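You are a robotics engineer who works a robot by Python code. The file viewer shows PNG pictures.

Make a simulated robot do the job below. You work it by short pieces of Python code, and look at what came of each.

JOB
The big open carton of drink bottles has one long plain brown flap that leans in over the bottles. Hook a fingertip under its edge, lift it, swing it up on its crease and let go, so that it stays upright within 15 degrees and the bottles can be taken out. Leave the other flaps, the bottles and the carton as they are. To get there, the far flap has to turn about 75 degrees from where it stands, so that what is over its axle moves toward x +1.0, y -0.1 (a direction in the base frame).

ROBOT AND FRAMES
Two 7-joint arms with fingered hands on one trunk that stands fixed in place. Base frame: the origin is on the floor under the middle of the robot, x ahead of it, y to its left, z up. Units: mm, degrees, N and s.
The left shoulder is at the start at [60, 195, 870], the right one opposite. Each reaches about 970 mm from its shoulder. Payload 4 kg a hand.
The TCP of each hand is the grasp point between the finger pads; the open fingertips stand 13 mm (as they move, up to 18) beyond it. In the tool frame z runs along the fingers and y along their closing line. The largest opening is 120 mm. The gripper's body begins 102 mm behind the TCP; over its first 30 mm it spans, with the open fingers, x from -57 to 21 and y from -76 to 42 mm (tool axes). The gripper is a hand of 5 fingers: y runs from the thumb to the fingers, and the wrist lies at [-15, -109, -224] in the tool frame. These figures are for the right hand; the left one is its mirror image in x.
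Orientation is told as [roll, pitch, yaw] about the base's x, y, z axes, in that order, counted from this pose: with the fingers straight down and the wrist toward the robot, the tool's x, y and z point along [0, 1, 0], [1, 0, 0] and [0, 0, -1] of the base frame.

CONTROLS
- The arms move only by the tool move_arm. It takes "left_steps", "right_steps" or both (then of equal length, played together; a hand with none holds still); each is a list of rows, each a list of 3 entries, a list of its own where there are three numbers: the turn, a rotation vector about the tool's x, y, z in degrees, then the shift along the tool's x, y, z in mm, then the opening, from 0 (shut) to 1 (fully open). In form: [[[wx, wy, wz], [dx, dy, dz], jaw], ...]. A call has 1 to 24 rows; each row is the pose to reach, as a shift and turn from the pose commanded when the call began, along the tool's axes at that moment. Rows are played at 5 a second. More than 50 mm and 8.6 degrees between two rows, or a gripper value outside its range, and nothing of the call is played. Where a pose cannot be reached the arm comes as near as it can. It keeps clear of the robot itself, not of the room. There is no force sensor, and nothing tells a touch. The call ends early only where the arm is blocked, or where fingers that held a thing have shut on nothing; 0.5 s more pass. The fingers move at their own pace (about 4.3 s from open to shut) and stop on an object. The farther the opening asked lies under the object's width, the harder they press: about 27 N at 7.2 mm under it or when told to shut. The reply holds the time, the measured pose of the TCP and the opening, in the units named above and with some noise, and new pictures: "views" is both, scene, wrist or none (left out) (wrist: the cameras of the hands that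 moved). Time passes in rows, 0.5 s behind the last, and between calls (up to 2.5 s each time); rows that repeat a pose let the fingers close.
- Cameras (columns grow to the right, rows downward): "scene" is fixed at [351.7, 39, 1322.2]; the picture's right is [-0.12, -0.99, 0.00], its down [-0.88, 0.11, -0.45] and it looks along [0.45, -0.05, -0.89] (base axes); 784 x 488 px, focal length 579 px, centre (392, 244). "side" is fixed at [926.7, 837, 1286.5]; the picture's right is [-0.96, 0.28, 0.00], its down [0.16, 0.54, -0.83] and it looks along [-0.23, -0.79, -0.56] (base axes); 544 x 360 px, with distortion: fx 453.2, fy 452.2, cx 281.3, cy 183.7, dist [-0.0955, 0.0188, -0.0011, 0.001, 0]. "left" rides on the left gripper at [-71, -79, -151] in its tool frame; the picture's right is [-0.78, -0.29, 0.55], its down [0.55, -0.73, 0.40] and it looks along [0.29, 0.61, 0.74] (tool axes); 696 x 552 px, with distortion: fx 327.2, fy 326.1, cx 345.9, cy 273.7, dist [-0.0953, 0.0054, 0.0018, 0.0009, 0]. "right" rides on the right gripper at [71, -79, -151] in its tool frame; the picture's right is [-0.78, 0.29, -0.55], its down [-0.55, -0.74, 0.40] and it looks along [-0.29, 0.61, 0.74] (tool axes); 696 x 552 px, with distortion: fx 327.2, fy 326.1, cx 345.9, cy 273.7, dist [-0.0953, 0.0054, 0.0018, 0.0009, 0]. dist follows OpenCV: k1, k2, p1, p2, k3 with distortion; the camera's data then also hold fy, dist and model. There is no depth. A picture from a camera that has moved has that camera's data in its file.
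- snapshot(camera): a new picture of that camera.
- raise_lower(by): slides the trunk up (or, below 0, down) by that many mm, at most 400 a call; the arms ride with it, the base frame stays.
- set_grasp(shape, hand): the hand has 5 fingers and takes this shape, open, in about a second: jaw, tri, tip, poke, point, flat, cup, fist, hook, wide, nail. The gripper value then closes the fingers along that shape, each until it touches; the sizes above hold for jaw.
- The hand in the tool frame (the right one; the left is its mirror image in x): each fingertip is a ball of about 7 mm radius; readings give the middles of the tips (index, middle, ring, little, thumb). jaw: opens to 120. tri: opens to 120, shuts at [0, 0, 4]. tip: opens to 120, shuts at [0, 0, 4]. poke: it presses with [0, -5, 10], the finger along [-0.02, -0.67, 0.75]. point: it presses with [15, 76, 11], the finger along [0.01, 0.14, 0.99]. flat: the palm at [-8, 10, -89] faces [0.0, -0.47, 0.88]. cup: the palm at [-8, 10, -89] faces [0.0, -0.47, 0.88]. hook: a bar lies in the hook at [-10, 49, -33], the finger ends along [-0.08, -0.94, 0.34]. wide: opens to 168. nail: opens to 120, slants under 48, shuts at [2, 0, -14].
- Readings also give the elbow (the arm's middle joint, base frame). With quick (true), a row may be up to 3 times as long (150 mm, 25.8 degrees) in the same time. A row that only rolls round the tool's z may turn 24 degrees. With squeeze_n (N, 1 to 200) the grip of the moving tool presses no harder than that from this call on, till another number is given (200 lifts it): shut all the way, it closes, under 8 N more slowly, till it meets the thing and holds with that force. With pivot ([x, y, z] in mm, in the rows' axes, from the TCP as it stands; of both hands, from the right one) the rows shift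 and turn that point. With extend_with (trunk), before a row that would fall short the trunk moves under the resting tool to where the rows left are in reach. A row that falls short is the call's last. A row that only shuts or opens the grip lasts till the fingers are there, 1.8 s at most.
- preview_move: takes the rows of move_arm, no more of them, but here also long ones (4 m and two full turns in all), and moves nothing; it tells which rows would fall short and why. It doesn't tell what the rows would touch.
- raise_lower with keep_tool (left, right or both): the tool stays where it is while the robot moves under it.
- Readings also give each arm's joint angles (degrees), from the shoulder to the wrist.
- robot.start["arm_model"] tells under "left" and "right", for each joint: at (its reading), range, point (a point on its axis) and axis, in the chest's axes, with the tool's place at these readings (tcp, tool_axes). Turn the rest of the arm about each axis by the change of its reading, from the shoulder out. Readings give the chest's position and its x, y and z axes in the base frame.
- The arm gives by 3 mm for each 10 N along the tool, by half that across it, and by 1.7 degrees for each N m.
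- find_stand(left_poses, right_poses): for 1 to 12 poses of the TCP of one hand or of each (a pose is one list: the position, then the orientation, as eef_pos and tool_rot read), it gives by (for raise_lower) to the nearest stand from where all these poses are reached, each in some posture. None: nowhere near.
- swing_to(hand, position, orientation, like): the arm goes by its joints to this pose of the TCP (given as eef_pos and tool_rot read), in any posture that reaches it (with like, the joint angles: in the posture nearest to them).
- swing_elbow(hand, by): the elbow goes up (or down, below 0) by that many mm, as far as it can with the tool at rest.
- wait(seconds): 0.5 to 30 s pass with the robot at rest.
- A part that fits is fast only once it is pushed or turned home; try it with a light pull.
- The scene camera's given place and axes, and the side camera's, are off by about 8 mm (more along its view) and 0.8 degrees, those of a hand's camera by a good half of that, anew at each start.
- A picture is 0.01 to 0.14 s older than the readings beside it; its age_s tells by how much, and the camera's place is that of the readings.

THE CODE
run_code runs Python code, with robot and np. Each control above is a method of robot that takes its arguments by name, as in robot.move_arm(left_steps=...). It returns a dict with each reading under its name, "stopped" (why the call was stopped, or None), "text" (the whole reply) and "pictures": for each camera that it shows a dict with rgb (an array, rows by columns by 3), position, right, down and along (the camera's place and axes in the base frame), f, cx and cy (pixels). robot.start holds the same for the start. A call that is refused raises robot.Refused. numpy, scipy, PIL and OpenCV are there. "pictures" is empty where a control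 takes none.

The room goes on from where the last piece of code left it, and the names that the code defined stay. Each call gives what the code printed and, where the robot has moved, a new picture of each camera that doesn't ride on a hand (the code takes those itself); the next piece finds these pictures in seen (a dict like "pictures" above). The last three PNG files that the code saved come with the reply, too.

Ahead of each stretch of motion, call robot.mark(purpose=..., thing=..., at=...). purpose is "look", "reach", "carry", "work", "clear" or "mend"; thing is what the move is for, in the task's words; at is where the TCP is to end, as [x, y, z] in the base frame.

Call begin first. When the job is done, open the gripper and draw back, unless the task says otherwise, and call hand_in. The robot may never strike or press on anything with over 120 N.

Request:
begin()

```text
The code runs in /workdir/runs/start0.
time_s: 0.0
left_eef_pos: [605.6, 263.3, 764.4]
left_tool_rot: [0.0, 0.0, 0.0]
left_finger_gap: 119.8
left_shape: jaw
left_fingertips: [[-5.5, 66.4, 5.2], [11.0, 67.3, 5.4], [27.7, 68.3, 0.2], [42.9, 68.7, -17.8], [-0.4, -67.5, 1.9]]
left_joint angles: [-42.3, 24.0, -46.6, 114.1, -6.7, 11.4, 3.5]
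left_elbow: [202.1, 213.5, 1194.9]
right_eef_pos: [618.1, -274.8, 727.8]
right_tool_rot: [-0.1, -0.1, 0.1]
right_finger_gap: 119.4
right_shape: jaw
right_fingertips: [[5.6, 67.1, 5.0], [-11.0, 66.5, 5.4], [-27.9, 68.5, -0.4], [-42.6, 68.7, -18.1], [0.1, -66.9, 1.9]]
right_joint angles: [-31.0, 26.8, -37.4, 113.4, -11.6, 6.7, 6.4]
right_elbow: [231.4, -226.8, 1177.0]
trunk travel left (down, up): [-291.0, 299.0]
chest position: [3.0, 0.2, 869.1]
chest axes: [[1.0, 0.0, -0.002], [0.0, 1.0, 0.0], [0.002, 0.0, 1.0]]
at 0 s; pictures: scene, side
```

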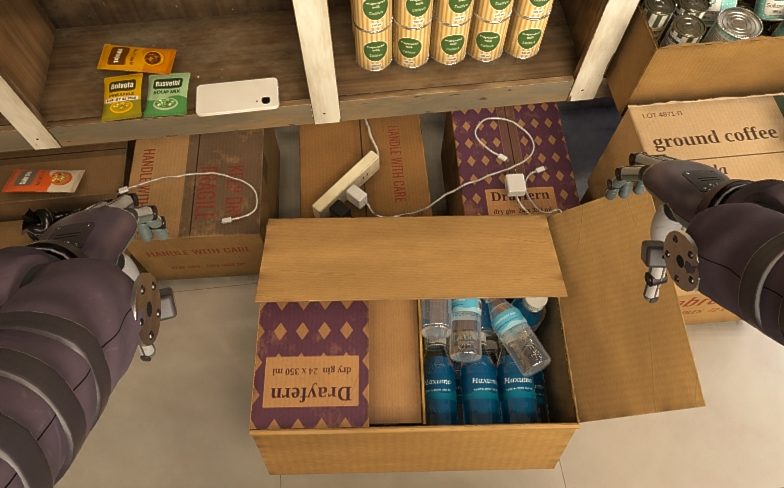

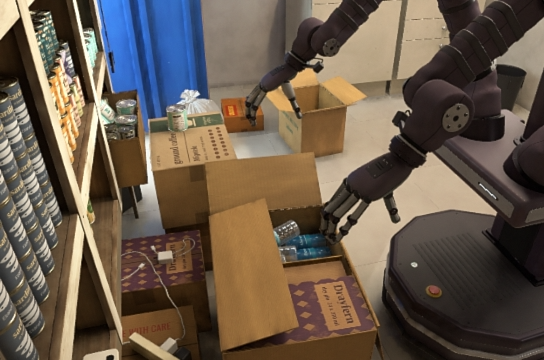

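```python
from PIL import Image
import cv2
print(robot.start.keys())
P=robot.start['pictures']
for k,v in P.items():
    print(k,{a:b for a,b in v.items() if a!='rgb'})
    Image.fromarray(v['rgb']).resize((v['rgb'].shape[1]*2 if k=='scene' else v['rgb'].shape[1]*3,v['rgb'].shape[0]*2 if k=='scene' else v['rgb'].shape[0]*3),Image.LANCZOS).save(k+'.png')
print(robot.start['arm_model'])
L=robot.snapshot(camera='left');R=robot.snapshot(camera='right')
print(R['text'])
Image.fromarray(np.hstack([L['pictures']['left']['rgb'],R['pictures']['right']['rgb']])).save('wr.png')
```

```text
dict_keys(['stopped', 'text', 'time_s', 'left_eef_pos', 'left_tool_rot', 'left_finger_gap', 'left_shape', 'left_fingertips', 'left_joint angles', 'left_elbow', 'right_eef_pos', 'right_tool_rot', 'right_finger_gap', 'right_shape', 'right_fingertips', 'right_joint angles', 'right_elbow', 'trunk travel left (down, up)', 'chest position', 'chest axes', 'pictures', 'arm_model'])
scene {'position': array([ 351.7,   39. , 1322.2]), 'right': array([-0.1181, -0.993 ,  0.    ]), 'down': array([-0.8844,  0.1052, -0.4548]), 'along': array([ 0.4516, -0.0537, -0.8906]), 'f': 578.9, 'cx': 392.0, 'cy': 244.0, 'age_s': 0.085}
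right {'position': array([ 539.9, -204.1,  878.6]), 'right': array([ 0.2914, -0.7857,  0.5458]), 'down': array([-0.7353, -0.549 , -0.3976]), 'along': array([ 0.612 , -0.2854, -0.7376]), 'f': 327.2, 'cx': 345.9, 'cy': 273.7, 'fy': 326.1, 'dist': array([-0.0953,  0.0054,  0.0018,  0.0009,  0.    ]), 'model': 'radial', 'age_s': 0.087}
left {'position': array([526.8, 191. , 913.7]), 'right': array([-0.2907, -0.785 , -0.5471]), 'down': array([-0.7349,  0.5494, -0.3976]), 'along': array([ 0.6127,  0.2865, -0.7366]), 'f': 327.2, 'cx': 345.9, 'cy': 273.7, 'fy': 326.1, 'dist': array([-0.0953,  0.0054,  0.0018,  0.0009,  0.    ]), 'model': 'radial', 'age_s': 0.081}
side {'position': array([ 926.7,  837. , 1286.5]), 'right': array([-0.9603,  0.2791,  0.    ]), 'down': array([ 0.1577,  0.5425, -0.8251]), 'along': array([-0.2303, -0.7924, -0.5649]), 'f': 453.2, 'cx': 281.3, 'cy': 183.7, 'fy': 452.2, 'dist': array([-0.0955,  0.0188, -0.0011,  0.001 ,  0.    ]), 'model': 'radial', 'age_s': 0.082}
{'left': {'at': [-42.28, 23.96, -46.56, 114.07, -6.65, 11.37, 3.48], 'range': [[-129.0, 129.0], [-84.0, 118.0], [-147.0, 147.0], [2.0, 147.0], [-164.0, 164.0], [-115.0, 115.0], [-172.0, 172.0]], 'point': [[58.6, 137.7, -155.7], [58.3, 194.7, 0.4], [89.8, 200.7, 101.1], [199.4, 215.1, 324.8], [309.1, 215.8, 278.0], [492.5, 277.6, 121.1], [534.8, 277.6, 65.3]], 'axis': [[-0.0019, 0.3429, 0.9394], [0.6733, 0.695, -0.2524], [-0.2986, -0.0568, -0.9527], [-0.0282, 0.9983, -0.0507], [-0.7493, 0.0125, 0.6622], [0.0487, 0.9982, 0.0363], [-0.6044, 0.0005, 0.7967]], 'slides': [False, False, False, False, False, False, False], 'tcp': [601.8, 262.5, -102.3], 'tool_axes': [[0.0004, 1.0, -0.0003], [1.0, -0.0004, 0.0032], [0.0032, -0.0003, -1.0]]}, 'right': {'at': [-30.96, 26.76, -37.44, 113.45, -11.59, 6.68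, 6.4], 'range': [[-129.0, 129.0], [-84.0, 118.0], [-147.0, 147.0], [2.0, 147.0], [-164.0, 164.0], [-115.0, 115.0], [-172.0, 172.0]], 'point': [[58.6, -137.6, -155.7], [58.3, -194.6, 0.4], [98.9, -204.0, 97.5], [228.4, -226.7, 309.5], [333.9, -228.7, 253.8], [506.2, -290.1, 84.7], [548.5, -290.2, 28.9]], 'axis': [[0.0019, 0.3429, -0.9394], [-0.515, 0.8056, 0.293], [0.3844, -0.0885, 0.9189], [0.0569, 0.9958, 0.0721], [0.6924, 0.0127, -0.7214], [-0.0887, 0.9938, -0.0677], [0.6044, -0.0003, -0.7967]], 'slides': [False, False, False, False, False, False, False], 'tcp': [615.5, -275.2, -138.6], 'tool_axes': [[0.0001, 1.0, -0.0003], [1.0, -0.0001, 0.0032], [0.0032, -0.0003, -1.0]]}}
taken
at 0 s; pictures: scene.png, side.png, wr.png
```

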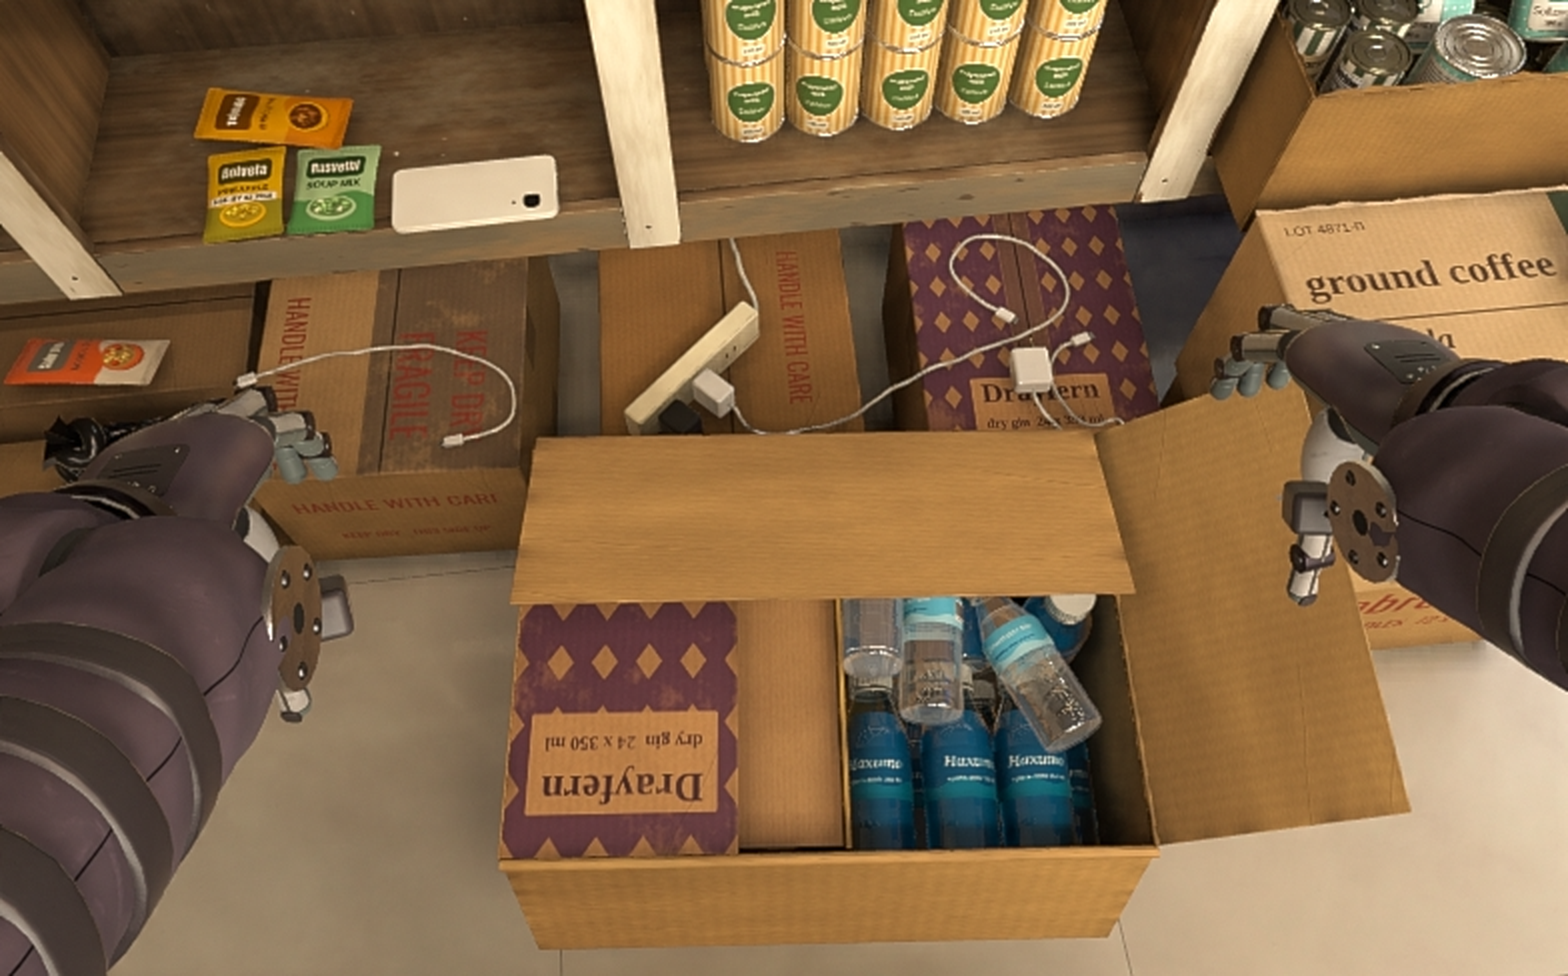

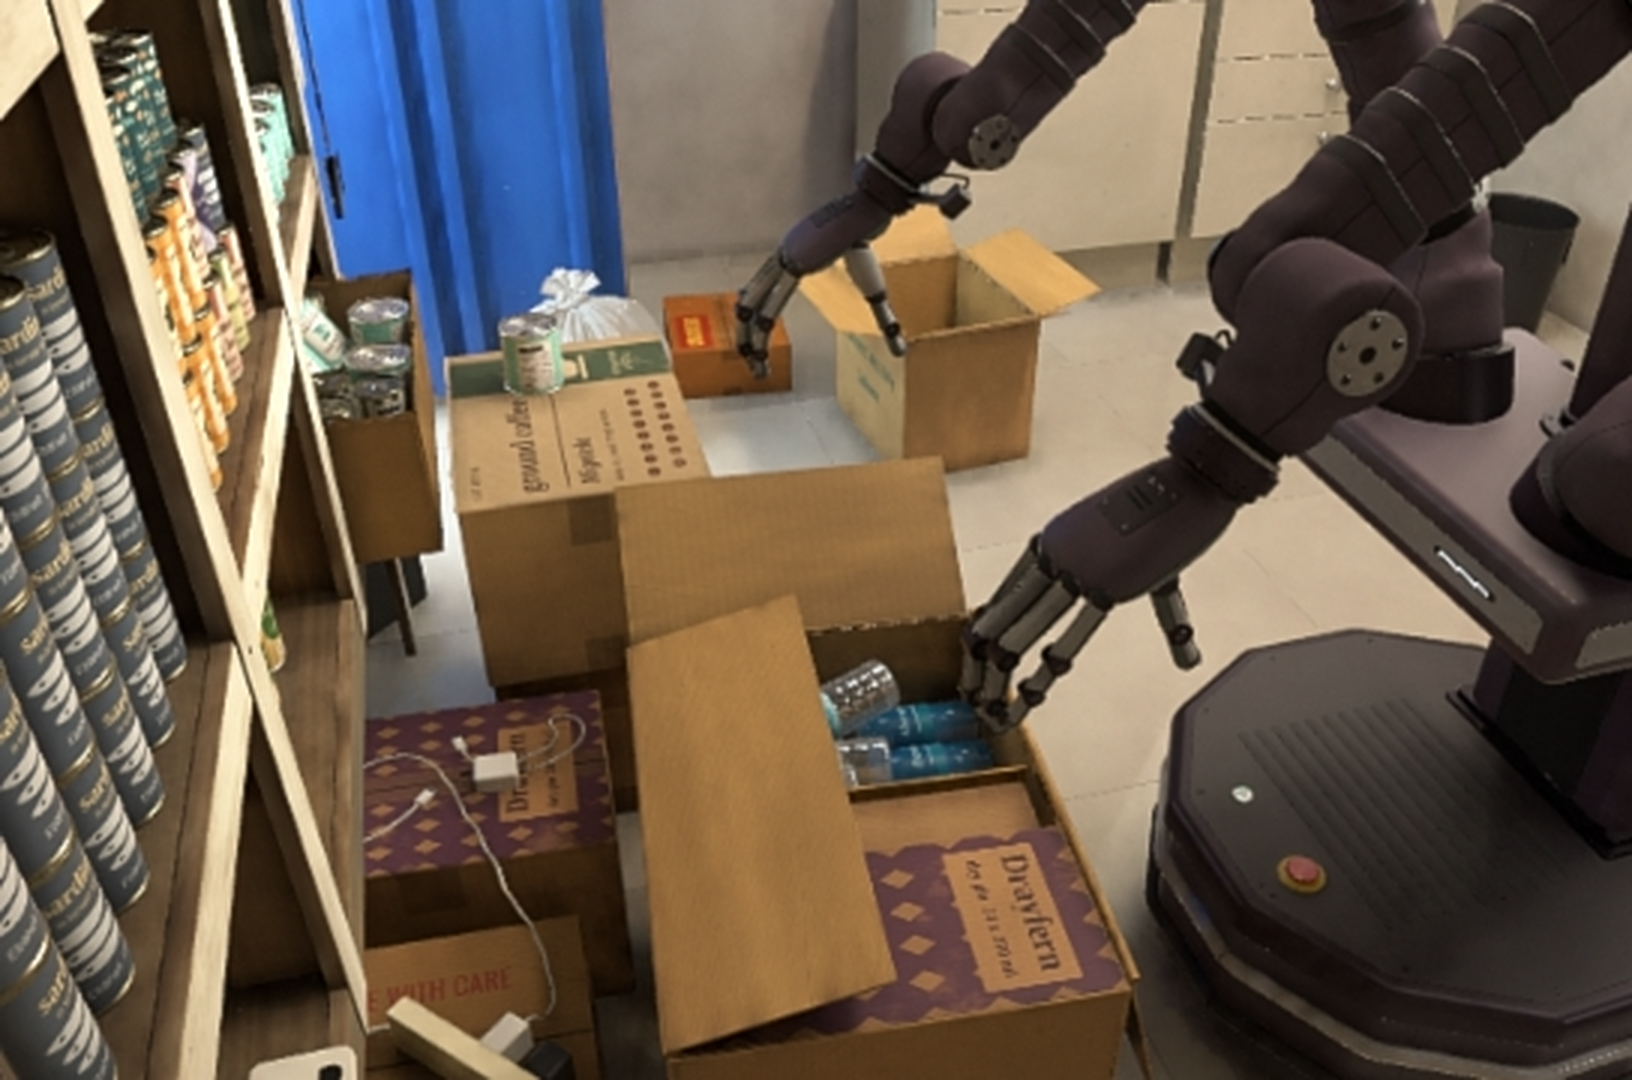

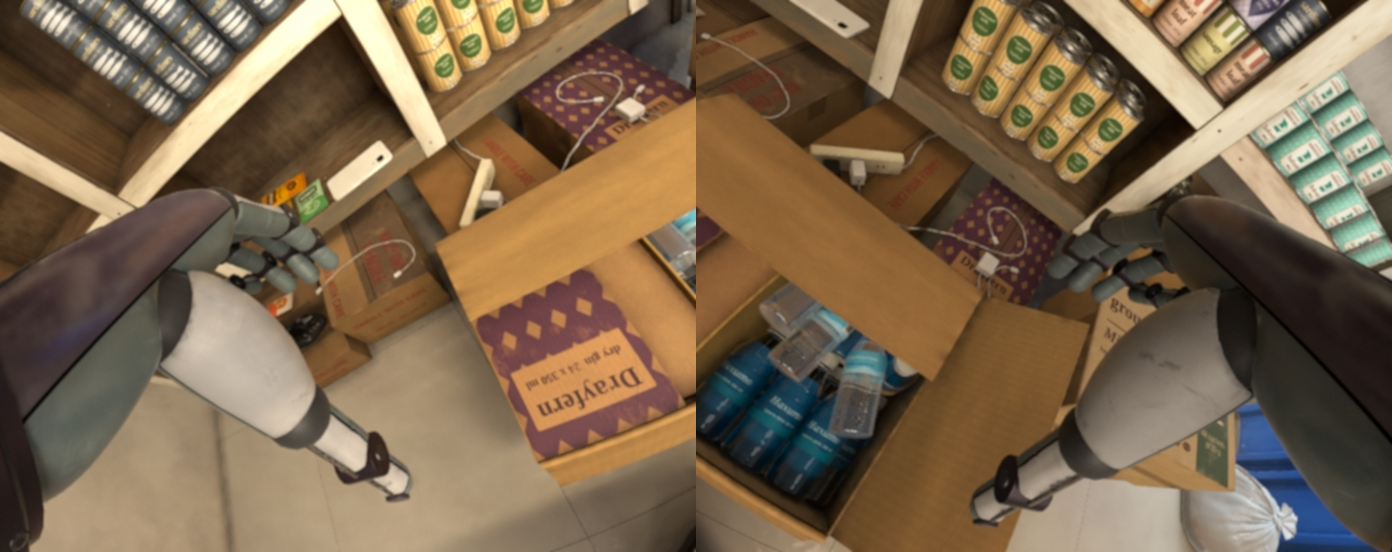

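```python
def ray(c,uv):
    K=np.array([[c['f'],0,c['cx']],[0,c.get('fy',c['f']),c['cy']],[0,0,1]])
    d=np.array(c.get('dist',np.zeros(5)),float)
    p=cv2.undistortPoints(np.array([[uv]],float),K,d)[0,0]
    v=p[0]*np.array(c['right'])+p[1]*np.array(c['down'])+np.array(c['along'])
    return np.array(c['position']),v/np.linalg.norm(v)
def proj(c,X):
    K=np.array([[c['f'],0,c['cx']],[0,c.get('fy',c['f']),c['cy']],[0,0,1]])
    d=np.array(c.get('dist',np.zeros(5)),float)
    X=np.atleast_2d(X).astype(float)-c['position']
    Y=X@np.array([c['right'],c['down'],c['along']]).T
    return cv2.projectPoints(Y,np.zeros(3),np.zeros(3),K,d)[0][:,0]
def tri(obs):
    A=np.zeros((3,3));b=np.zeros(3)
    for c,uv in obs:
        o,v=ray(c,uv);M=np.eye(3)-np.outer(v,v);A+=M;b+=M@o
    X=np.linalg.solve(A,b)
    return X,[np.round(proj(c,X)[0]-uv,1) for c,uv in obs]
def onz(c,uv,z):
    o,v=ray(c,uv);return o+v*(z-o[2])/v[2]
S,D,Lc,Rc=P['scene'],P['side'],L['pictures']['left'],R['pictures']['right']
s=lambda u,v:(S,np.array([u,v])/2); d_=lambda u,v:(D,np.array([u,v])/3)
pts={'hl':[s(537,438),d_(667,1052),(Lc,(437,243))],
'hr':[s(1094,431),d_(628,648),(Rc,(288,295))],
'fl':[s(511,603),d_(895,980),(Lc,(470,316))],
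'fr':[s(1135,593),d_(795,595),(Rc,(235,380))],
'nl':[s(501,862),d_(1135,980),(Lc,(540,462))],
'nr':[s(1157,848),d_(968,612),(Rc,(137,537))],
'rflap_far':[s(1300,370),d_(615,488),(Rc,(394,323))],
'rflap_near':[s(1410,810),d_(941,457)],
'div_near':[s(848,848),d_(1025,770)],
'postbottom':[s(680,243),(Lc,(446,146)),(Rc,(195,98))],
'charger':[s(1031,368),d_(494,768),(Rc,(291,262)),(Lc,(630,108))],
'bottle3end':[s(1072,735),d_(885,680),(Rc,(156,432))],
'bottle2end':[s(931,712),d_(880,757),(Rc,(88,368))],
}
X={}
for k,o in pts.items():
    X[k],e=tri(o);print(k,X[k].round(1),e)
```

```text
hl [886.7 201.5 405.3] [array([-0.4,  3.5]), array([-2.3, -1.4]), array([-1.4,  0.1])]
hr [ 835.2 -305.7  395.5] [array([0.4, 5.4]), array([-1. , -0.5]), array([ 1.5, -3.6])]
fl [712.7 218.7 450.7] [array([-1.2,  2.3]), array([-2.4, -1.2]), array([-0.4,  1.3])]
fr [ 656.8 -283.5  445.4] [array([0.3, 6.2]), array([-0.7, -0.8]), array([ 2.4, -5.8])]
nl [518.1 239.8 404. ] [array([-2.2,  4.3]), array([-2.3, -0.9]), array([-0.8, -1.1])]
nr [ 464.7 -268.7  396. ] [array([3. , 7.4]), array([-0.2, -1.4]), array([  1. , -12.5])]
rflap_far [ 818.2 -448.9  509.2] [array([0.7, 2.3]), array([-1.3, -1.3]), array([-2.4, -0.7])]
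rflap_near [ 459.1 -401.6  515.1] [array([-2.1,  4.2]), array([-1.7, -1. ])]
div_near [501.4 -26.6 386.4] [array([-1.7,  3.2]), array([-1.8, -0.7])]
postbottom [1117.7   59.3  376.8] [array([-2. ,  2.8]), array([-0.2, -1.5]), array([2. , 0.1])]
charger [ 994.3 -306.2  262. ] [array([-0.2,  3.4]), array([-0.6, -0.5]), array([ 1.9, -2.3]), array([0.1, 0.9])]
bottle3end [ 571.1 -235.5  348.4] [array([1.5, 6.3]), array([-0.6, -0.9]), array([ 1.6, -7.3])]
bottle2end [ 606.8 -118.9  347.8] [array([0.5, 5.3]), array([ 1.4, -0.6]), array([ 6.7, -8.3])]
at 0 s; pictures: none, as the robot has not moved
```

```python
def crop(c,box,k,name):
    im=Image.fromarray(c['rgb']).crop(box);im=im.resize((im.width*k,im.height*k),Image.BICUBIC);im.save(name);return im
crop(Rc,(0,60,420,552),3,'a.png')
crop(Lc,(330,60,696,500),3,'b.png')
crop(S,(380,190,720,480),4,'c.png')
```

```text
at 0 s; pictures: a.png, b.png, c.png
```

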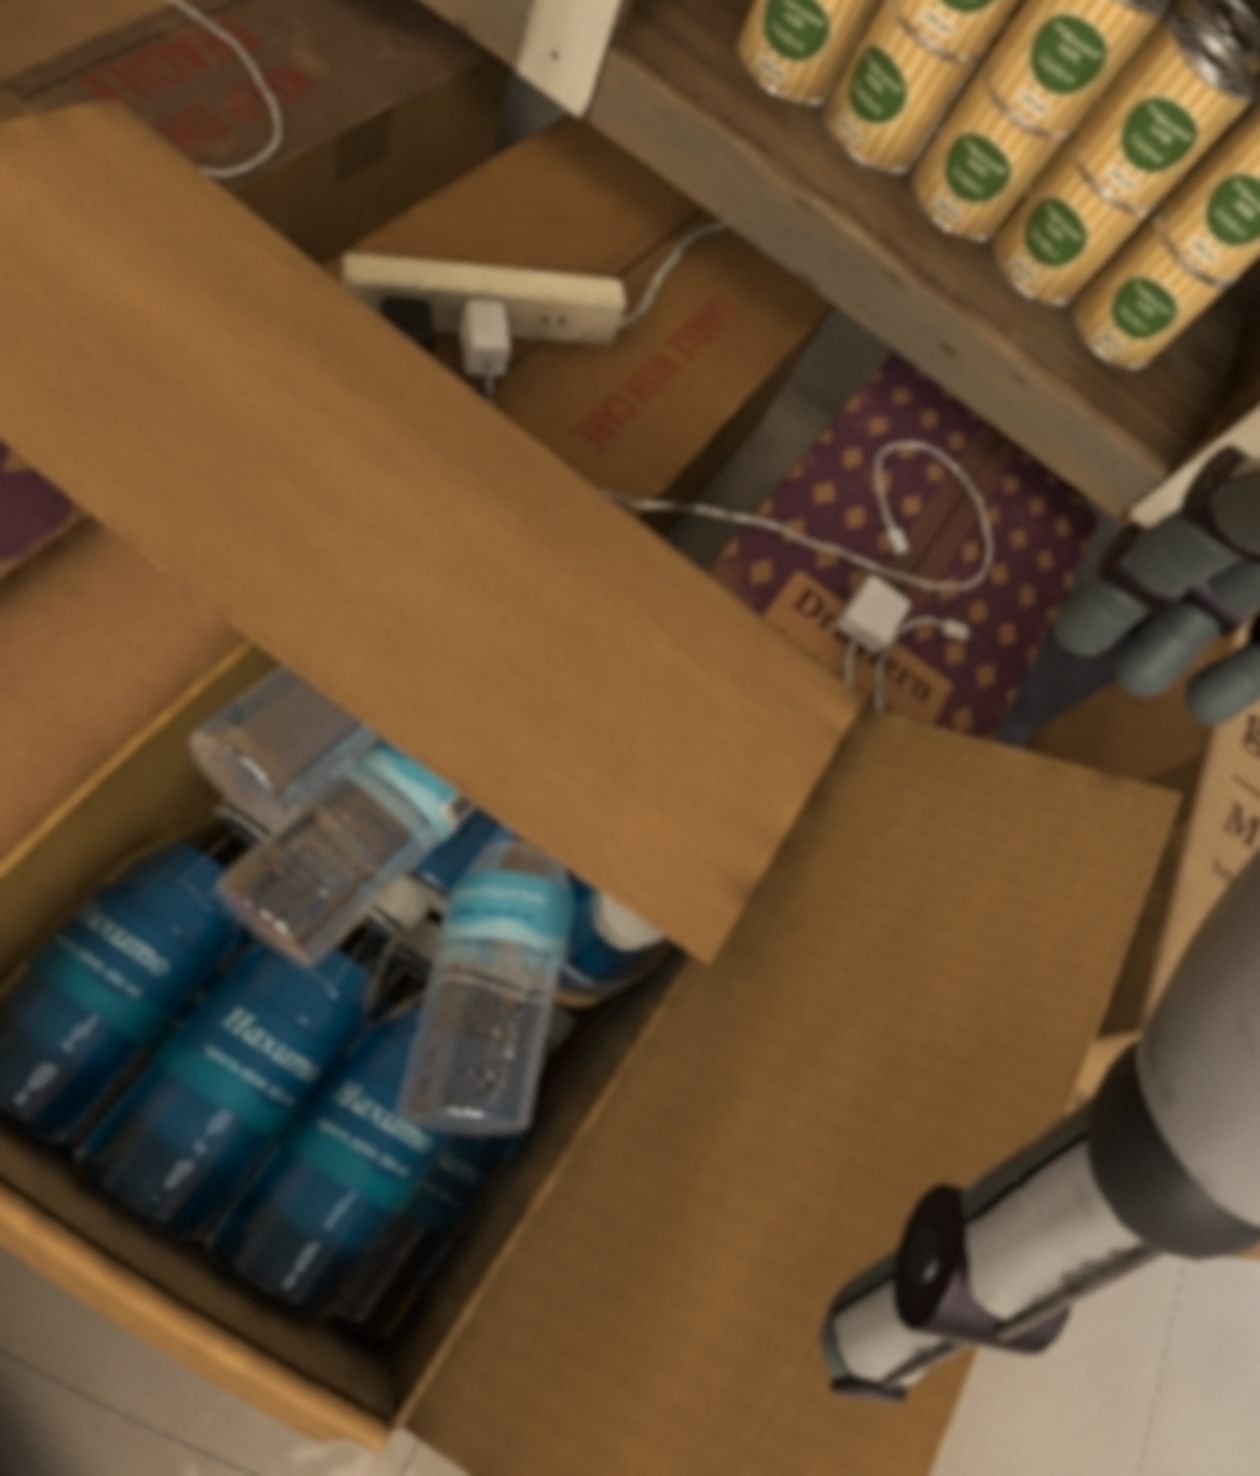

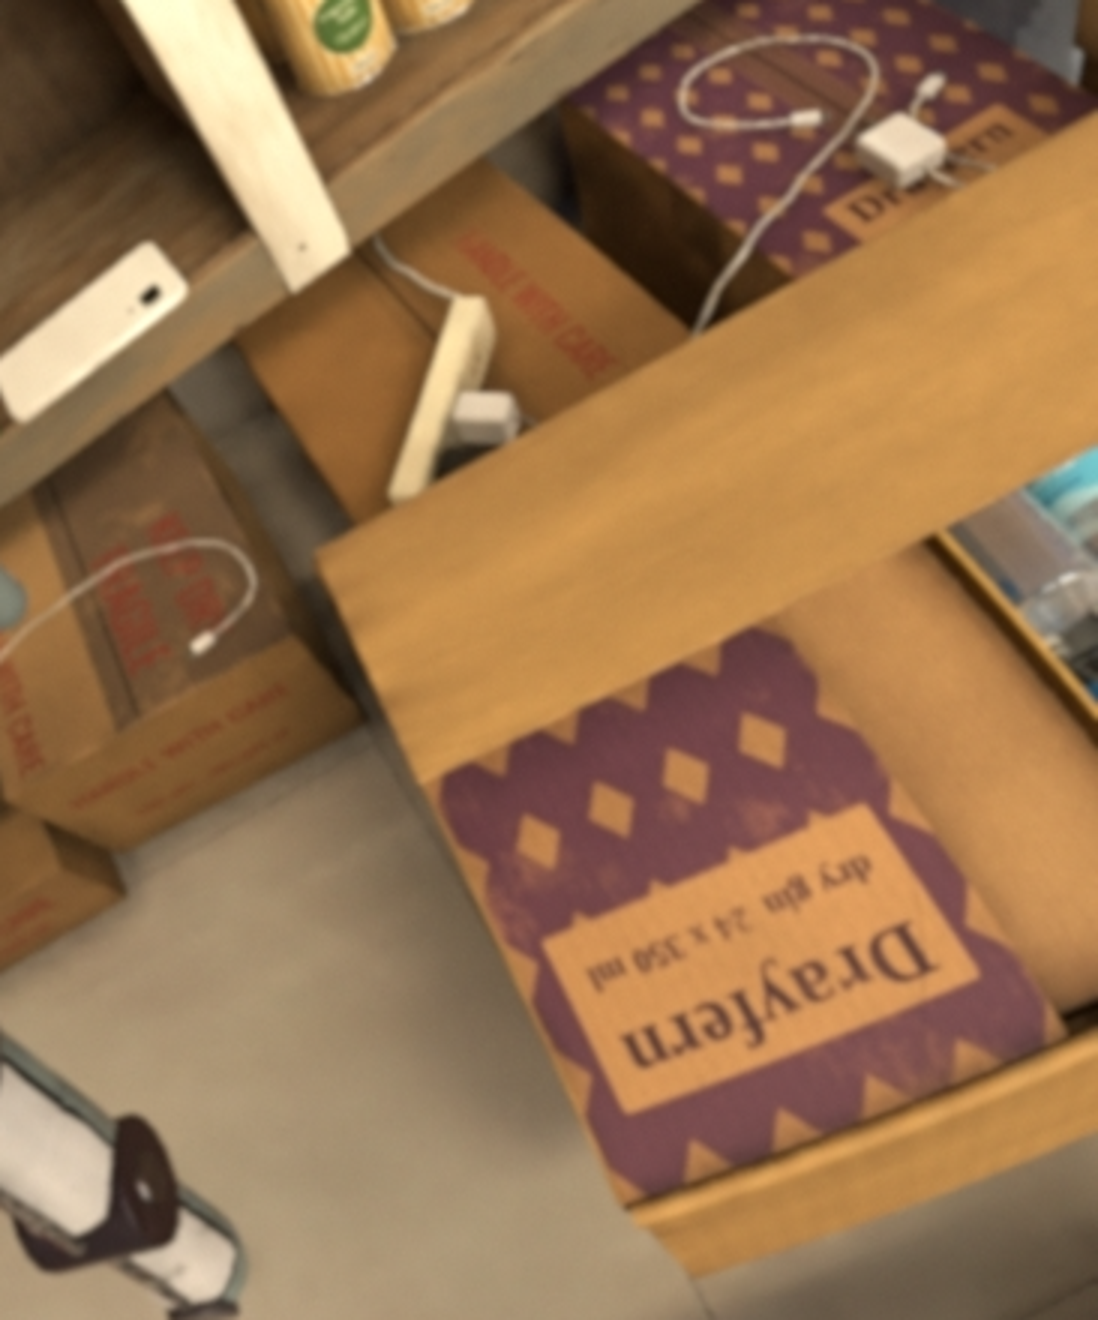

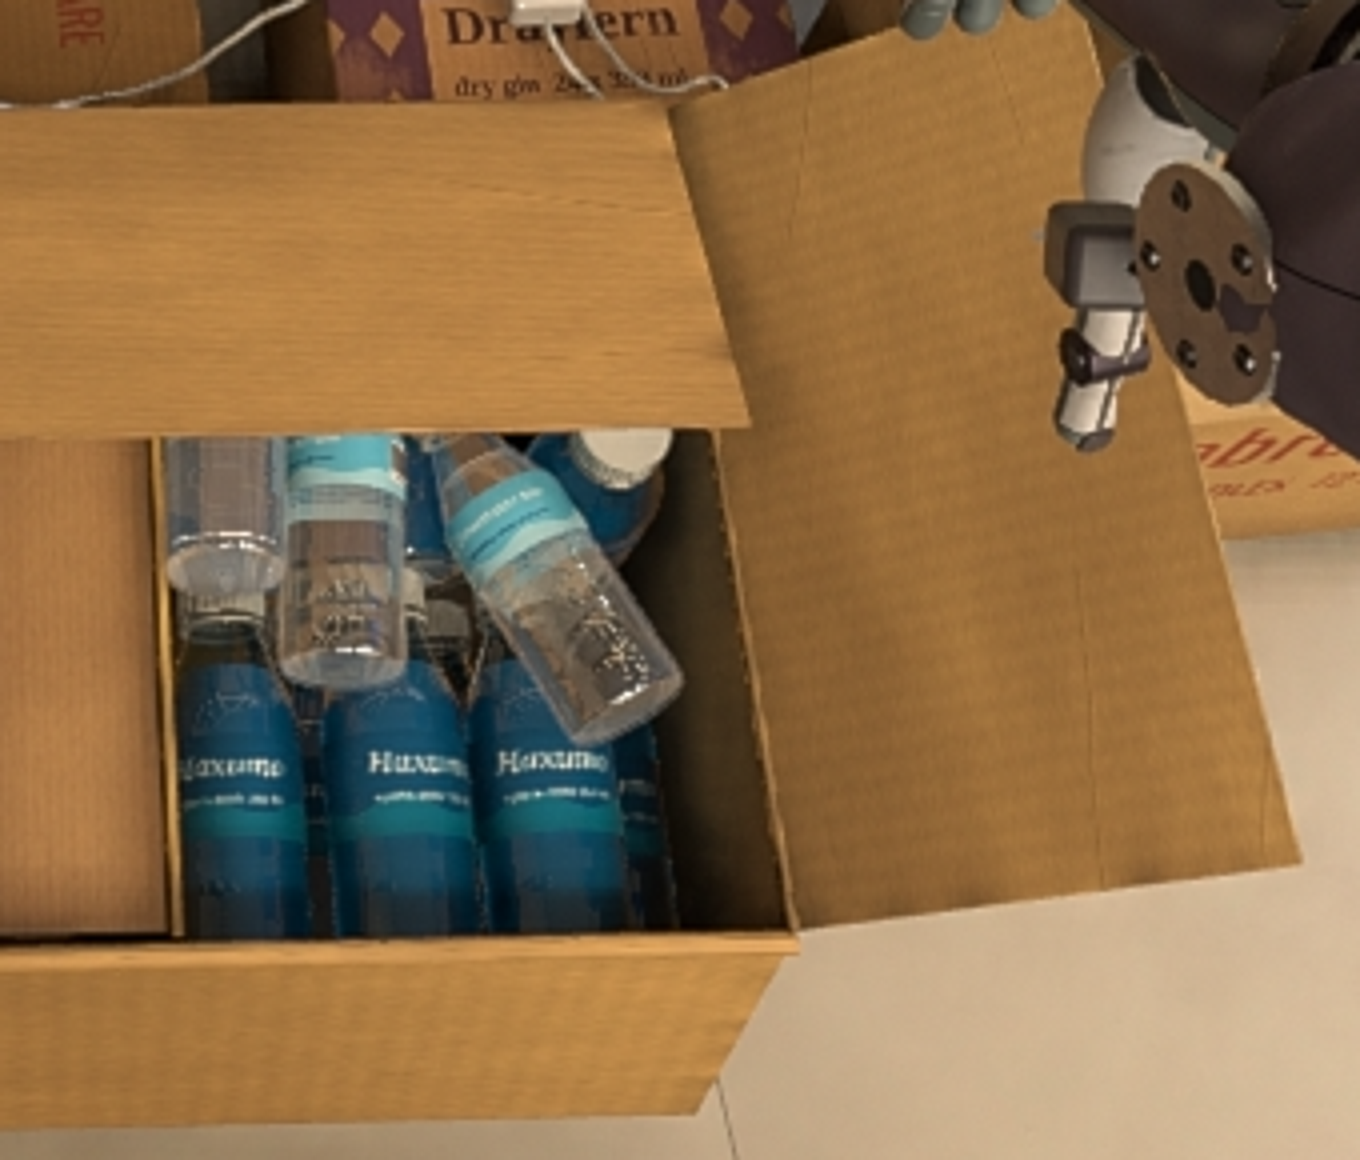

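```python
from scipy.optimize import least_squares
from scipy.spatial.transform import Rotation as Rot
cams0={'S':S,'D':D,'L':Lc,'R':Rc}
s=lambda u,v:('S',np.array([u,v])/2-.5); d_=lambda u,v:('D',np.array([u,v])/3-.5)
r_=lambda u,v:('R',np.array([u/3,v/3+60])-.5); l_=lambda u,v:('L',np.array([u/3+330,v/3+60])-.5)
pts={'hl':[s(537,438),d_(667,1052),l_(317,550),r_(105,98)],
'hr':[s(1094,431),d_(628,648),r_(862,706)],
'fl':[s(511,603),d_(895,980),l_(420,783)],
'fr':[s(1135,593),d_(795,595),r_(709,963)],
'nl':[s(501,862),d_(1135,980),l_(628,1210)],
'nr':[s(1159,846),r_(400,1420)],
'rflap_far':[d_(615,488),r_(1181,792)],
'rflap_near':[s(1410,810),d_(941,457)],
'div_near':[s(848,848),d_(1025,770)],
'postR':[s(680,243),l_(349,252),r_(580,114)],
'postnail':[s(648,227),l_(301,246),r_(553,55)],
'charger':[s(1031,366),d_(494,766),r_(878,606),l_(902,140)],
'plug1':[s(1004,314),d_(424,797),r_(897,541),l_(806,118)],
'plug2':[s(1081,339),d_(460,745),r_(955,629),l_(932,85)],
'plug3':[s(453,440),l_(203,643)],
'phonecam':[s(532,200),l_(151,295)],
'lab1':[s(531,714),l_(542,939),d_(985,993)],
'lab2':[s(718,710),l_(866,802),d_(943,850)],
'lab3':[s(718,813),l_(980,974),d_(1030,842)],
'lab4':[s(526,816),l_(627,1114),d_(1082,980)],
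'b2end':[s(931,712),r_(262,925)],
'b3end':[s(1072,735),d_(885,680),r_(465,1120)],
'b1end':[s(872,662),r_(235,780),l_(1065,600)],
}
names=list(pts); ck=list(cams0)
def adj(c,p):
    c=dict(c);Rm=Rot.from_rotvec(np.radians(p[3:])).as_matrix()
    c['position']=c['position']+p[:3]
    for a in('right','down','along'):c[a]=Rm@c[a]
    return c
X0=np.array([tri([(cams0[c],uv) for c,uv in pts[n]])[0] for n in names])
def res(x):
    cp=x[:24].reshape(4,6);XX=x[24:].reshape(-1,3);r=[]
    cs={k:adj(cams0[k],cp[i]) for i,k in enumerate(ck)}
    for i,k in enumerate(ck):
        f=1 if k in'SD' else .6
        r+=list(cp[i,:3]/(6*f))+list(cp[i,3:]/(.55*f))
    for n,Xp in zip(names,XX):
        for c,uv in pts[n]: r+=list((proj(cs[c],Xp)[0]-uv)/(3 if n[0]=='b' else .7))
    Z=dict(zip(names,XX))
    r+=[(Z['hl'][2]-Z['hr'][2])/1,(Z['fl'][2]-Z['fr'][2])/1,(Z['nl'][2]-Z['hl'][2])/4,(Z['nr'][2]-Z['hr'][2])/4]
    return np.array(r)
sol=least_squares(res,np.r_[np.zeros(24),X0.ravel()],loss='soft_l1')
cp=sol.x[:24].reshape(4,6);print(cp.round(2),sol.cost)
X=dict(zip(names,sol.x[24:].reshape(-1,3)))
CS={k:adj(cams0[k],cp[i]) for i,k in enumerate(ck)}
for n in names:print(n,X[n].round(1),[ (c,(proj(CS[c],X[n])[0]-uv).round(1).tolist()) for c,uv in pts[n]])
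```

```text
[[-6.04  3.35  3.97 -0.24  0.38 -0.05]
 [-1.59 -0.53  0.03 -0.32  0.23  0.06]
 [-1.26 -2.45  1.33 -0.18  0.31 -0.03]
 [ 7.93  1.23 -3.35 -0.28 -0.14 -0.17]] 18.503856648855304
hl [878.9 199.9 410.4] [('S', [-0.1, 0.4]), ('D', [-0.1, -0.2]), ('L', [-0.9, 1.1]), ('R', [1.4, 0.4])]
hr [ 827.6 -302.8  409.8] [('S', [-0.1, 0.5]), ('D', [0.8, -0.5]), ('R', [0.6, -1.0])]
fl [704.1 216.6 454.7] [('S', [-0.1, 0.2]), ('D', [0.4, 0.1]), ('L', [0.1, -0.5])]
fr [ 654.3 -284.1  454.7] [('S', [0.3, -0.2]), ('D', [-0.3, 0.2]), ('R', [-0.3, 0.0])]
nl [512.2 236.5 410.1] [('S', [-0.6, 0.0]), ('D', [-0.8, 0.0]), ('L', [0.4, 0.1])]
nr [ 466.  -267.   405.8] [('S', [-0.2, -0.6]), ('R', [-0.0, 0.4])]
rflap_far [ 814.7 -443.4  522.2] [('D', [-0.4, -0.6]), ('R', [-0.3, 0.1])]
rflap_near [ 452.7 -404.4  523.2] [('S', [-0.0, 0.0]), ('D', [-0.1, -0.1])]
div_near [493.9 -29.6 393.8] [('S', [0.0, -0.1]), ('D', [0.1, 0.1])]
postR [1105.3   55.1  386.3] [('S', [-0.4, -0.1]), ('L', [0.1, -0.5]), ('R', [-0.2, 0.5])]
postnail [1106.1   83.9  415. ] [('S', [0.0, -0.4]), ('L', [0.5, 0.5]), ('R', [0.0, -0.2])]
charger [ 987.  -307.2  274.4] [('S', [0.5, -0.3]), ('D', [0.5, 0.2]), ('R', [-0.2, 0.1]), ('L', [-0.3, -0.1])]
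plug1 [1067.5 -297.4  256.8] [('S', [0.4, 0.3]), ('D', [-0.1, 0.4]), ('R', [-0.1, -0.7]), ('L', [0.2, -0.1])]
plug2 [1025.1 -374.6  256.7] [('S', [0.1, 0.2]), ('D', [-0.2, -0.1]), ('R', [0.0, -0.2]), ('L', [0.0, 0.1])]
plug3 [1001.2  324.4  216.3] [('S', [-0.0, -0.0]), ('L', [0.0, 0.0])]
phonecam [1117.   190.7  455.6] [('S', [-0.1, -0.0]), ('L', [0.1, -0.0])]
lab1 [626.6 210.4 404.3] [('S', [0.7, -0.0]), ('L', [-0.5, 0.1]), ('D', [0.2, -0.1])]
lab2 [610.   61.1 410.3] [('S', [-0.3, 0.3]), ('L', [0.1, -0.3]), ('D', [-0.0, 0.1])]
lab3 [531.2  68.4 404.2] [('S', [-0.1, -0.6]), ('L', [0.2, 0.4]), ('D', [-0.2, 0.2])]
lab4 [546.1 217.9 400.4] [('S', [0.1, 0.3]), ('L', [-0.1, -0.3]), ('D', [0.2, -0.1])]
b2end [ 602.2 -119.9  354.3] [('S', [0.4, 0.6]), ('R', [0.0, -0.6])]
b3end [ 569.2 -236.9  356. ] [('S', [1.4, -0.1]), ('D', [-0.4, 0.6]), ('R', [-0.8, -0.4])]
b1end [645.5 -76.4 374.8] [('S', [1.9, 0.6]), ('R', [-0.1, -1.1]), ('L', [-0.3, 0.5])]
at 0 s; pictures: none, as the robot has not moved
```

```python
R0=np.array([[0,1,0],[1,0,0],[0,0,-1]],float).T
def Rm(rpy): return Rot.from_euler('xyz',rpy,degrees=True).as_matrix()@R0
ax=X['hl']-X['hr']+X['fl']-X['fr'];ax[2]=0;ax/=np.linalg.norm(ax)
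fw=np.array([ax[1],-ax[0],0]);up=np.array([0,0,1.])
H=X['hr']+ax*((-8-X['hr'][1])/ax[1]);H[2]=408
print(ax,fw,H)
TIP=np.array([15,75,4.])  # middle of the index tip (to be checked)
def uz(u,z): p=H-fw*u;p=p.copy();p[2]=z;return p
def tcp(tip,rpy): return tip-Rm(rpy)@TIP
cur={'p':np.array(robot.start['right_eef_pos']),'R':Rm([0,0,0])}
def rows(poses,jaw=1):
    out=[]
    for p,Rr in poses:
        out.append([np.degrees(Rot.from_matrix(cur['R'].T@Rr).as_rotvec()).tolist(),(cur['R'].T@(p-cur['p'])).tolist(),jaw])
    return out
O=[0,-33,-5]
fd=Rm(O)@np.array([.01,.14,.99]);print(fd)
tin=uz(164,416);tpre=tin-fd*70
way=[tpre,tin]+[uz(156*np.cos(np.radians(a)),408+156*np.sin(np.radians(a))) for a in(15,45,75,100,125)]
poses=[(tcp(t,O),Rm(O)) for t in way]
for t,(p,_) in zip(way,poses):print(t.round(),p.round(),'cam',(p+Rm(O)@[71,-79,-151]).round(),'wrist',(p+Rm(O)@[-15,-109,-224]).round())
print(robot.preview_move(right_steps=rows(poses))['text'])
print(robot.find_stand(right_poses=[list(p)+O for p,_ in poses])['text'])
```

```text
[0.10026595 0.99496067 0.        ] [ 0.99496067 -0.10026595  0.        ] [857.32062567  -8.         408.        ]
[ 0.6549795  -0.04726508 -0.7540344 ]
[648.  12. 469.] [582.   2. 431.] cam [440.  86. 515.] wrist [368.   6. 560.]
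[694.   8. 416.] [628.  -1. 379.] cam [486.  83. 462.] wrist [414.   3. 507.]
[707.   7. 448.] [641.  -2. 411.] cam [500.  82. 494.] wrist [427.   1. 539.]
[748.   3. 518.] [681.  -6. 481.] cam [540.  77. 564.] wrist [468.  -3. 609.]
[817.  -4. 559.] [751. -13. 521.] cam [609.  70. 605.] wrist [537. -10. 650.]
[884. -11. 562.] [818. -20. 524.] cam [676.  64. 608.] wrist [604. -16. 653.]
[946. -17. 536.] [880. -26. 498.] cam [738.  57. 582.] wrist [666. -23. 627.]
every row is in reach
right fingertips at the last pose, as now bent (base frame): [[939.0, -26.0, 532.0], [938.0, -43.0, 532.0], [934.0, -60.0, 536.0], [924.0, -74.0, 552.0], [825.0, -22.0, 461.0]]
by: -200.0
at 0 s; pictures: scene, side
```

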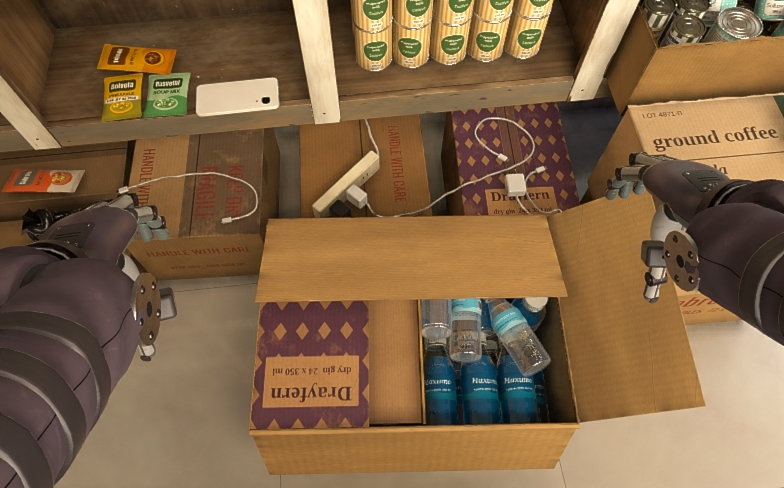

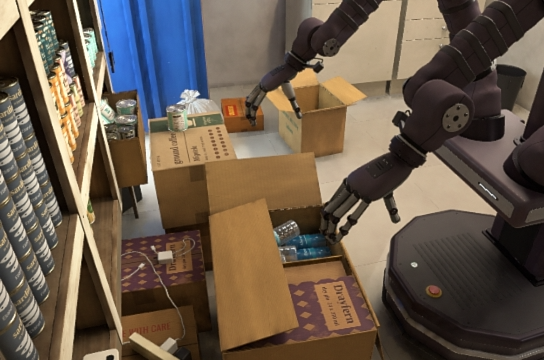

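```python
def go(poses,views='both',jaw=1):
    r=robot.move_arm(right_steps=rows(poses,jaw),views=views)
    if r['stopped'] is None: cur['p'],cur['R']=poses[-1]
    print(r['text']);return r
robot.mark(purpose='reach',thing='edge of the long brown flap',at=tcp(tpre,O).round().tolist())
g=robot.set_grasp(shape='point',hand='right');print(g['text'])
TIP=np.array(g['right_fingertips'][0])
p0=cur['p'].copy();p1=tcp(tpre,O);N=14
poses=[]
for i in range(1,N+1):
    t=i/N;e=.35*t+.65*(3*t*t-2*t**3)
    p=p0+(p1-p0)*e+np.array([-25,25,25])*np.sin(np.pi*e)
    poses.append((p,Rm(np.array(O)*e)))
print(max(np.linalg.norm(np.diff([p0]+[p for p,_ in poses],axis=0),axis=1)))
r=go(poses)
Image.fromarray(r['pictures']['right']['rgb']).resize((1392,1104),Image.BICUBIC).save('a.png')
```

```text
time_s: 1.6
left_eef_pos: [605.4, 263.4, 764.5]
left_tool_rot: [0.0, 0.1, 0.0]
left_finger_gap: 119.8
left_shape: jaw
left_fingertips: [[-5.5, 66.4, 5.2], [11.0, 67.3, 5.4], [27.7, 68.3, 0.2], [42.9, 68.7, -17.8], [-0.4, -67.5, 1.9]]
left_joint angles: [-42.3, 23.9, -46.5, 114.0, -6.7, 11.5, 3.5]
left_elbow: [202.1, 213.5, 1194.9]
right_eef_pos: [617.8, -274.7, 728.0]
right_tool_rot: [-0.1, 0.0, 0.1]
right_finger_gap: 0.0
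right_shape: point
right_fingertips: [[15.0, 80.0, 2.4], [-9.4, -11.3, -65.9], [-22.6, -13.0, -72.4], [-36.5, -13.4, -73.9], [21.2, 49.4, -31.0]]
right_joint angles: [-31.1, 26.8, -37.5, 113.5, -11.6, 6.8, 6.4]
right_elbow: [231.4, -226.8, 1177.0]
trunk travel left (down, up): [-291.0, 299.0]
chest position: [2.9, 0.2, 869.1]
chest axes: [[1.0, 0.0, -0.0019], [0.0, 1.0, 0.0], [0.0019, 0.0, 1.0]]
38.79328491807757
time_s: 5.8
left_eef_pos: [604.7, 262.8, 764.4]
left_tool_rot: [-0.1, 0.1, 0.0]
left_finger_gap: 119.8
left_shape: jaw
left_fingertips: [[-5.5, 66.4, 5.2], [11.0, 67.3, 5.4], [27.7, 68.3, 0.2], [42.9, 68.7, -17.8], [-0.4, -67.5, 1.9]]
left_joint angles: [-42.1, 24.0, -46.4, 114.0, -6.6, 11.4, 3.4]
left_elbow: [202.1, 213.5, 1194.9]
right_eef_pos: [580.0, 3.2, 430.0]
right_tool_rot: [-0.1, -32.7, -4.8]
right_finger_gap: 114.2
right_shape: point
right_fingertips: [[14.1, 74.2, 4.0], [-10.3, -11.2, -68.1], [-22.6, -12.5, -75.0], [-35.8, -11.7, -79.8], [19.7, 45.5, -29.9]]
right_joint angles: [-55.9, 97.3, -26.8, 98.9, 54.2, -56.7, 8.8]
right_elbow: [265.4, 93.4, 891.8]
right joints allow a turn about the tool's z of: [360.0, -210.0]
trunk travel left (down, up): [-291.0, 299.0]
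chest position: [2.4, 0.3, 869.8]
chest axes: [[1.0, 0.0, -0.0018], [0.0, 1.0, -0.0011], [0.0018, 0.0011, 1.0]]
at 6 s; pictures: scene, side, a.png
```

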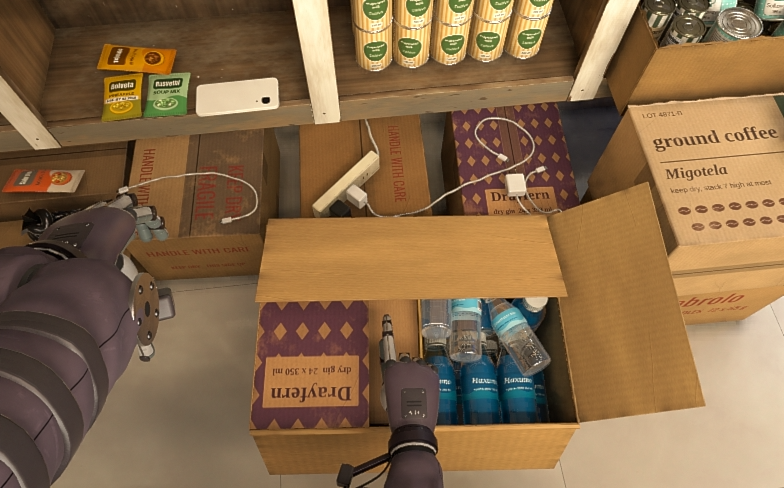

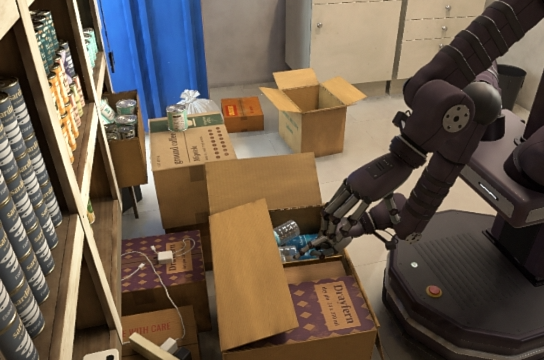

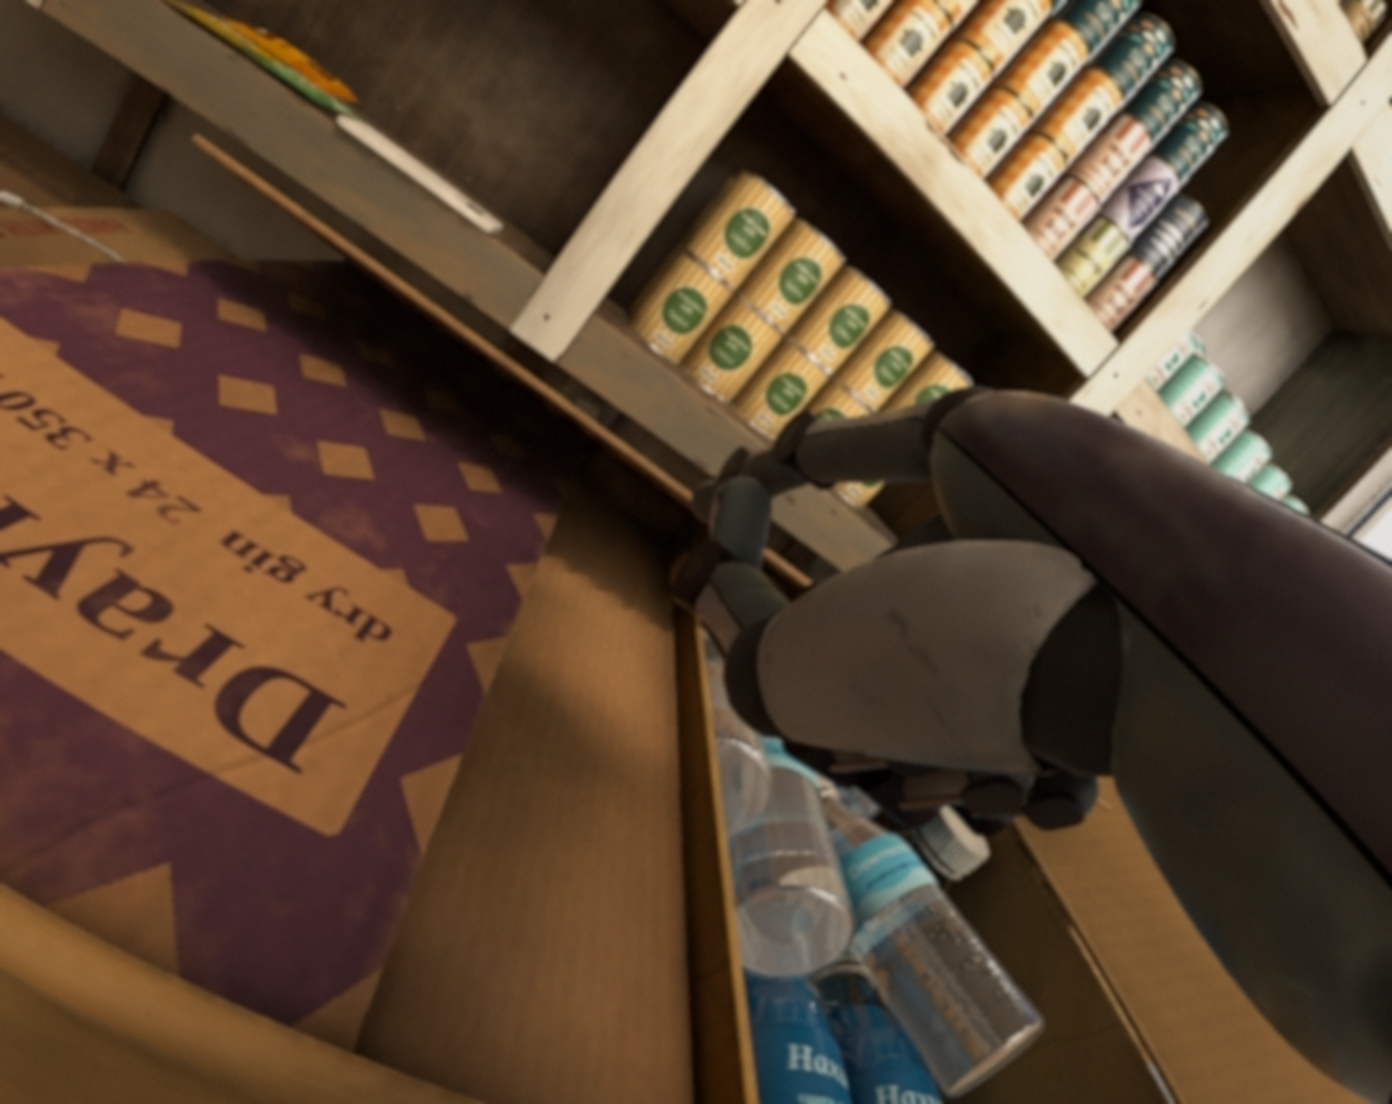

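```python
TIP=np.array(r['right_fingertips'][0])
def tipnow(r,i=0): return np.array(r['right_eef_pos'])+Rm(r['right_tool_rot'])@np.array(r['right_fingertips'][i])
print(tipnow(r),tipnow(r,4))
def overlay(c,box,k,name,points=(),lines=()):
    im=np.array(Image.fromarray(c['rgb']).crop(box).resize(((box[2]-box[0])*k,(box[3]-box[1])*k),Image.BICUBIC))
    f=lambda p:((proj(c,p)+.5-box[:2])*k).round().astype(np.int32)
    for p in points: cv2.circle(im,tuple(f(p)[0].tolist()),4,(255,0,0),-1)
    for a,b in lines: cv2.polylines(im,[f(np.linspace(a,b,30))],False,(0,255,0),1)
    Image.fromarray(im).save(name)
W=adj(r['pictures']['right'],np.zeros(6))
ls=[(X['fl'],X['fr']),(X['hl'],X['hr']),(X['nl'],X['nr']),(X['div_near'],X['div_near']+fw*350)]
overlay(W,(0,0,696,552),2,'a.png',[tipnow(r),tipnow(r,4),X['lab2'],X['lab3'],X['postnail']],ls)
overlay(adj(r['pictures']['scene'],cp[0]),(300,260,500,488),5,'b.png',[tipnow(r),tipnow(r,4)],ls)
overlay(adj(r['pictures']['side'],cp[1]),(230,180,430,330),6,'c.png',[tipnow(r),tipnow(r,4)],ls)
print('fl',tri([(W,(97,68)),(CS['S'],np.array([511,603])/2-.5)]))
print('lab2',tri([(W,(228,310)),(CS['S'],np.array([718,710])/2-.5)]))
print('lab3',tri([(W,(168,418)),(CS['S'],np.array([718,813])/2-.5)]))
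```

```text
[645.56701284  11.83678139 466.69908493] [603.72927468  21.02906984 479.713135  ]
Traceback (most recent call last):
  File "code7", line 15, in <module>
    overlay(adj(r['pictures']['side'],cp[1]),(230,180,430,330),6,'c.png',[tipnow(r),tipnow(r,4)],ls)
                ~~~~~~~~~~~~~^^^^^^^^
KeyError: 'side'
at 6 s; pictures: a.png, b.png
```

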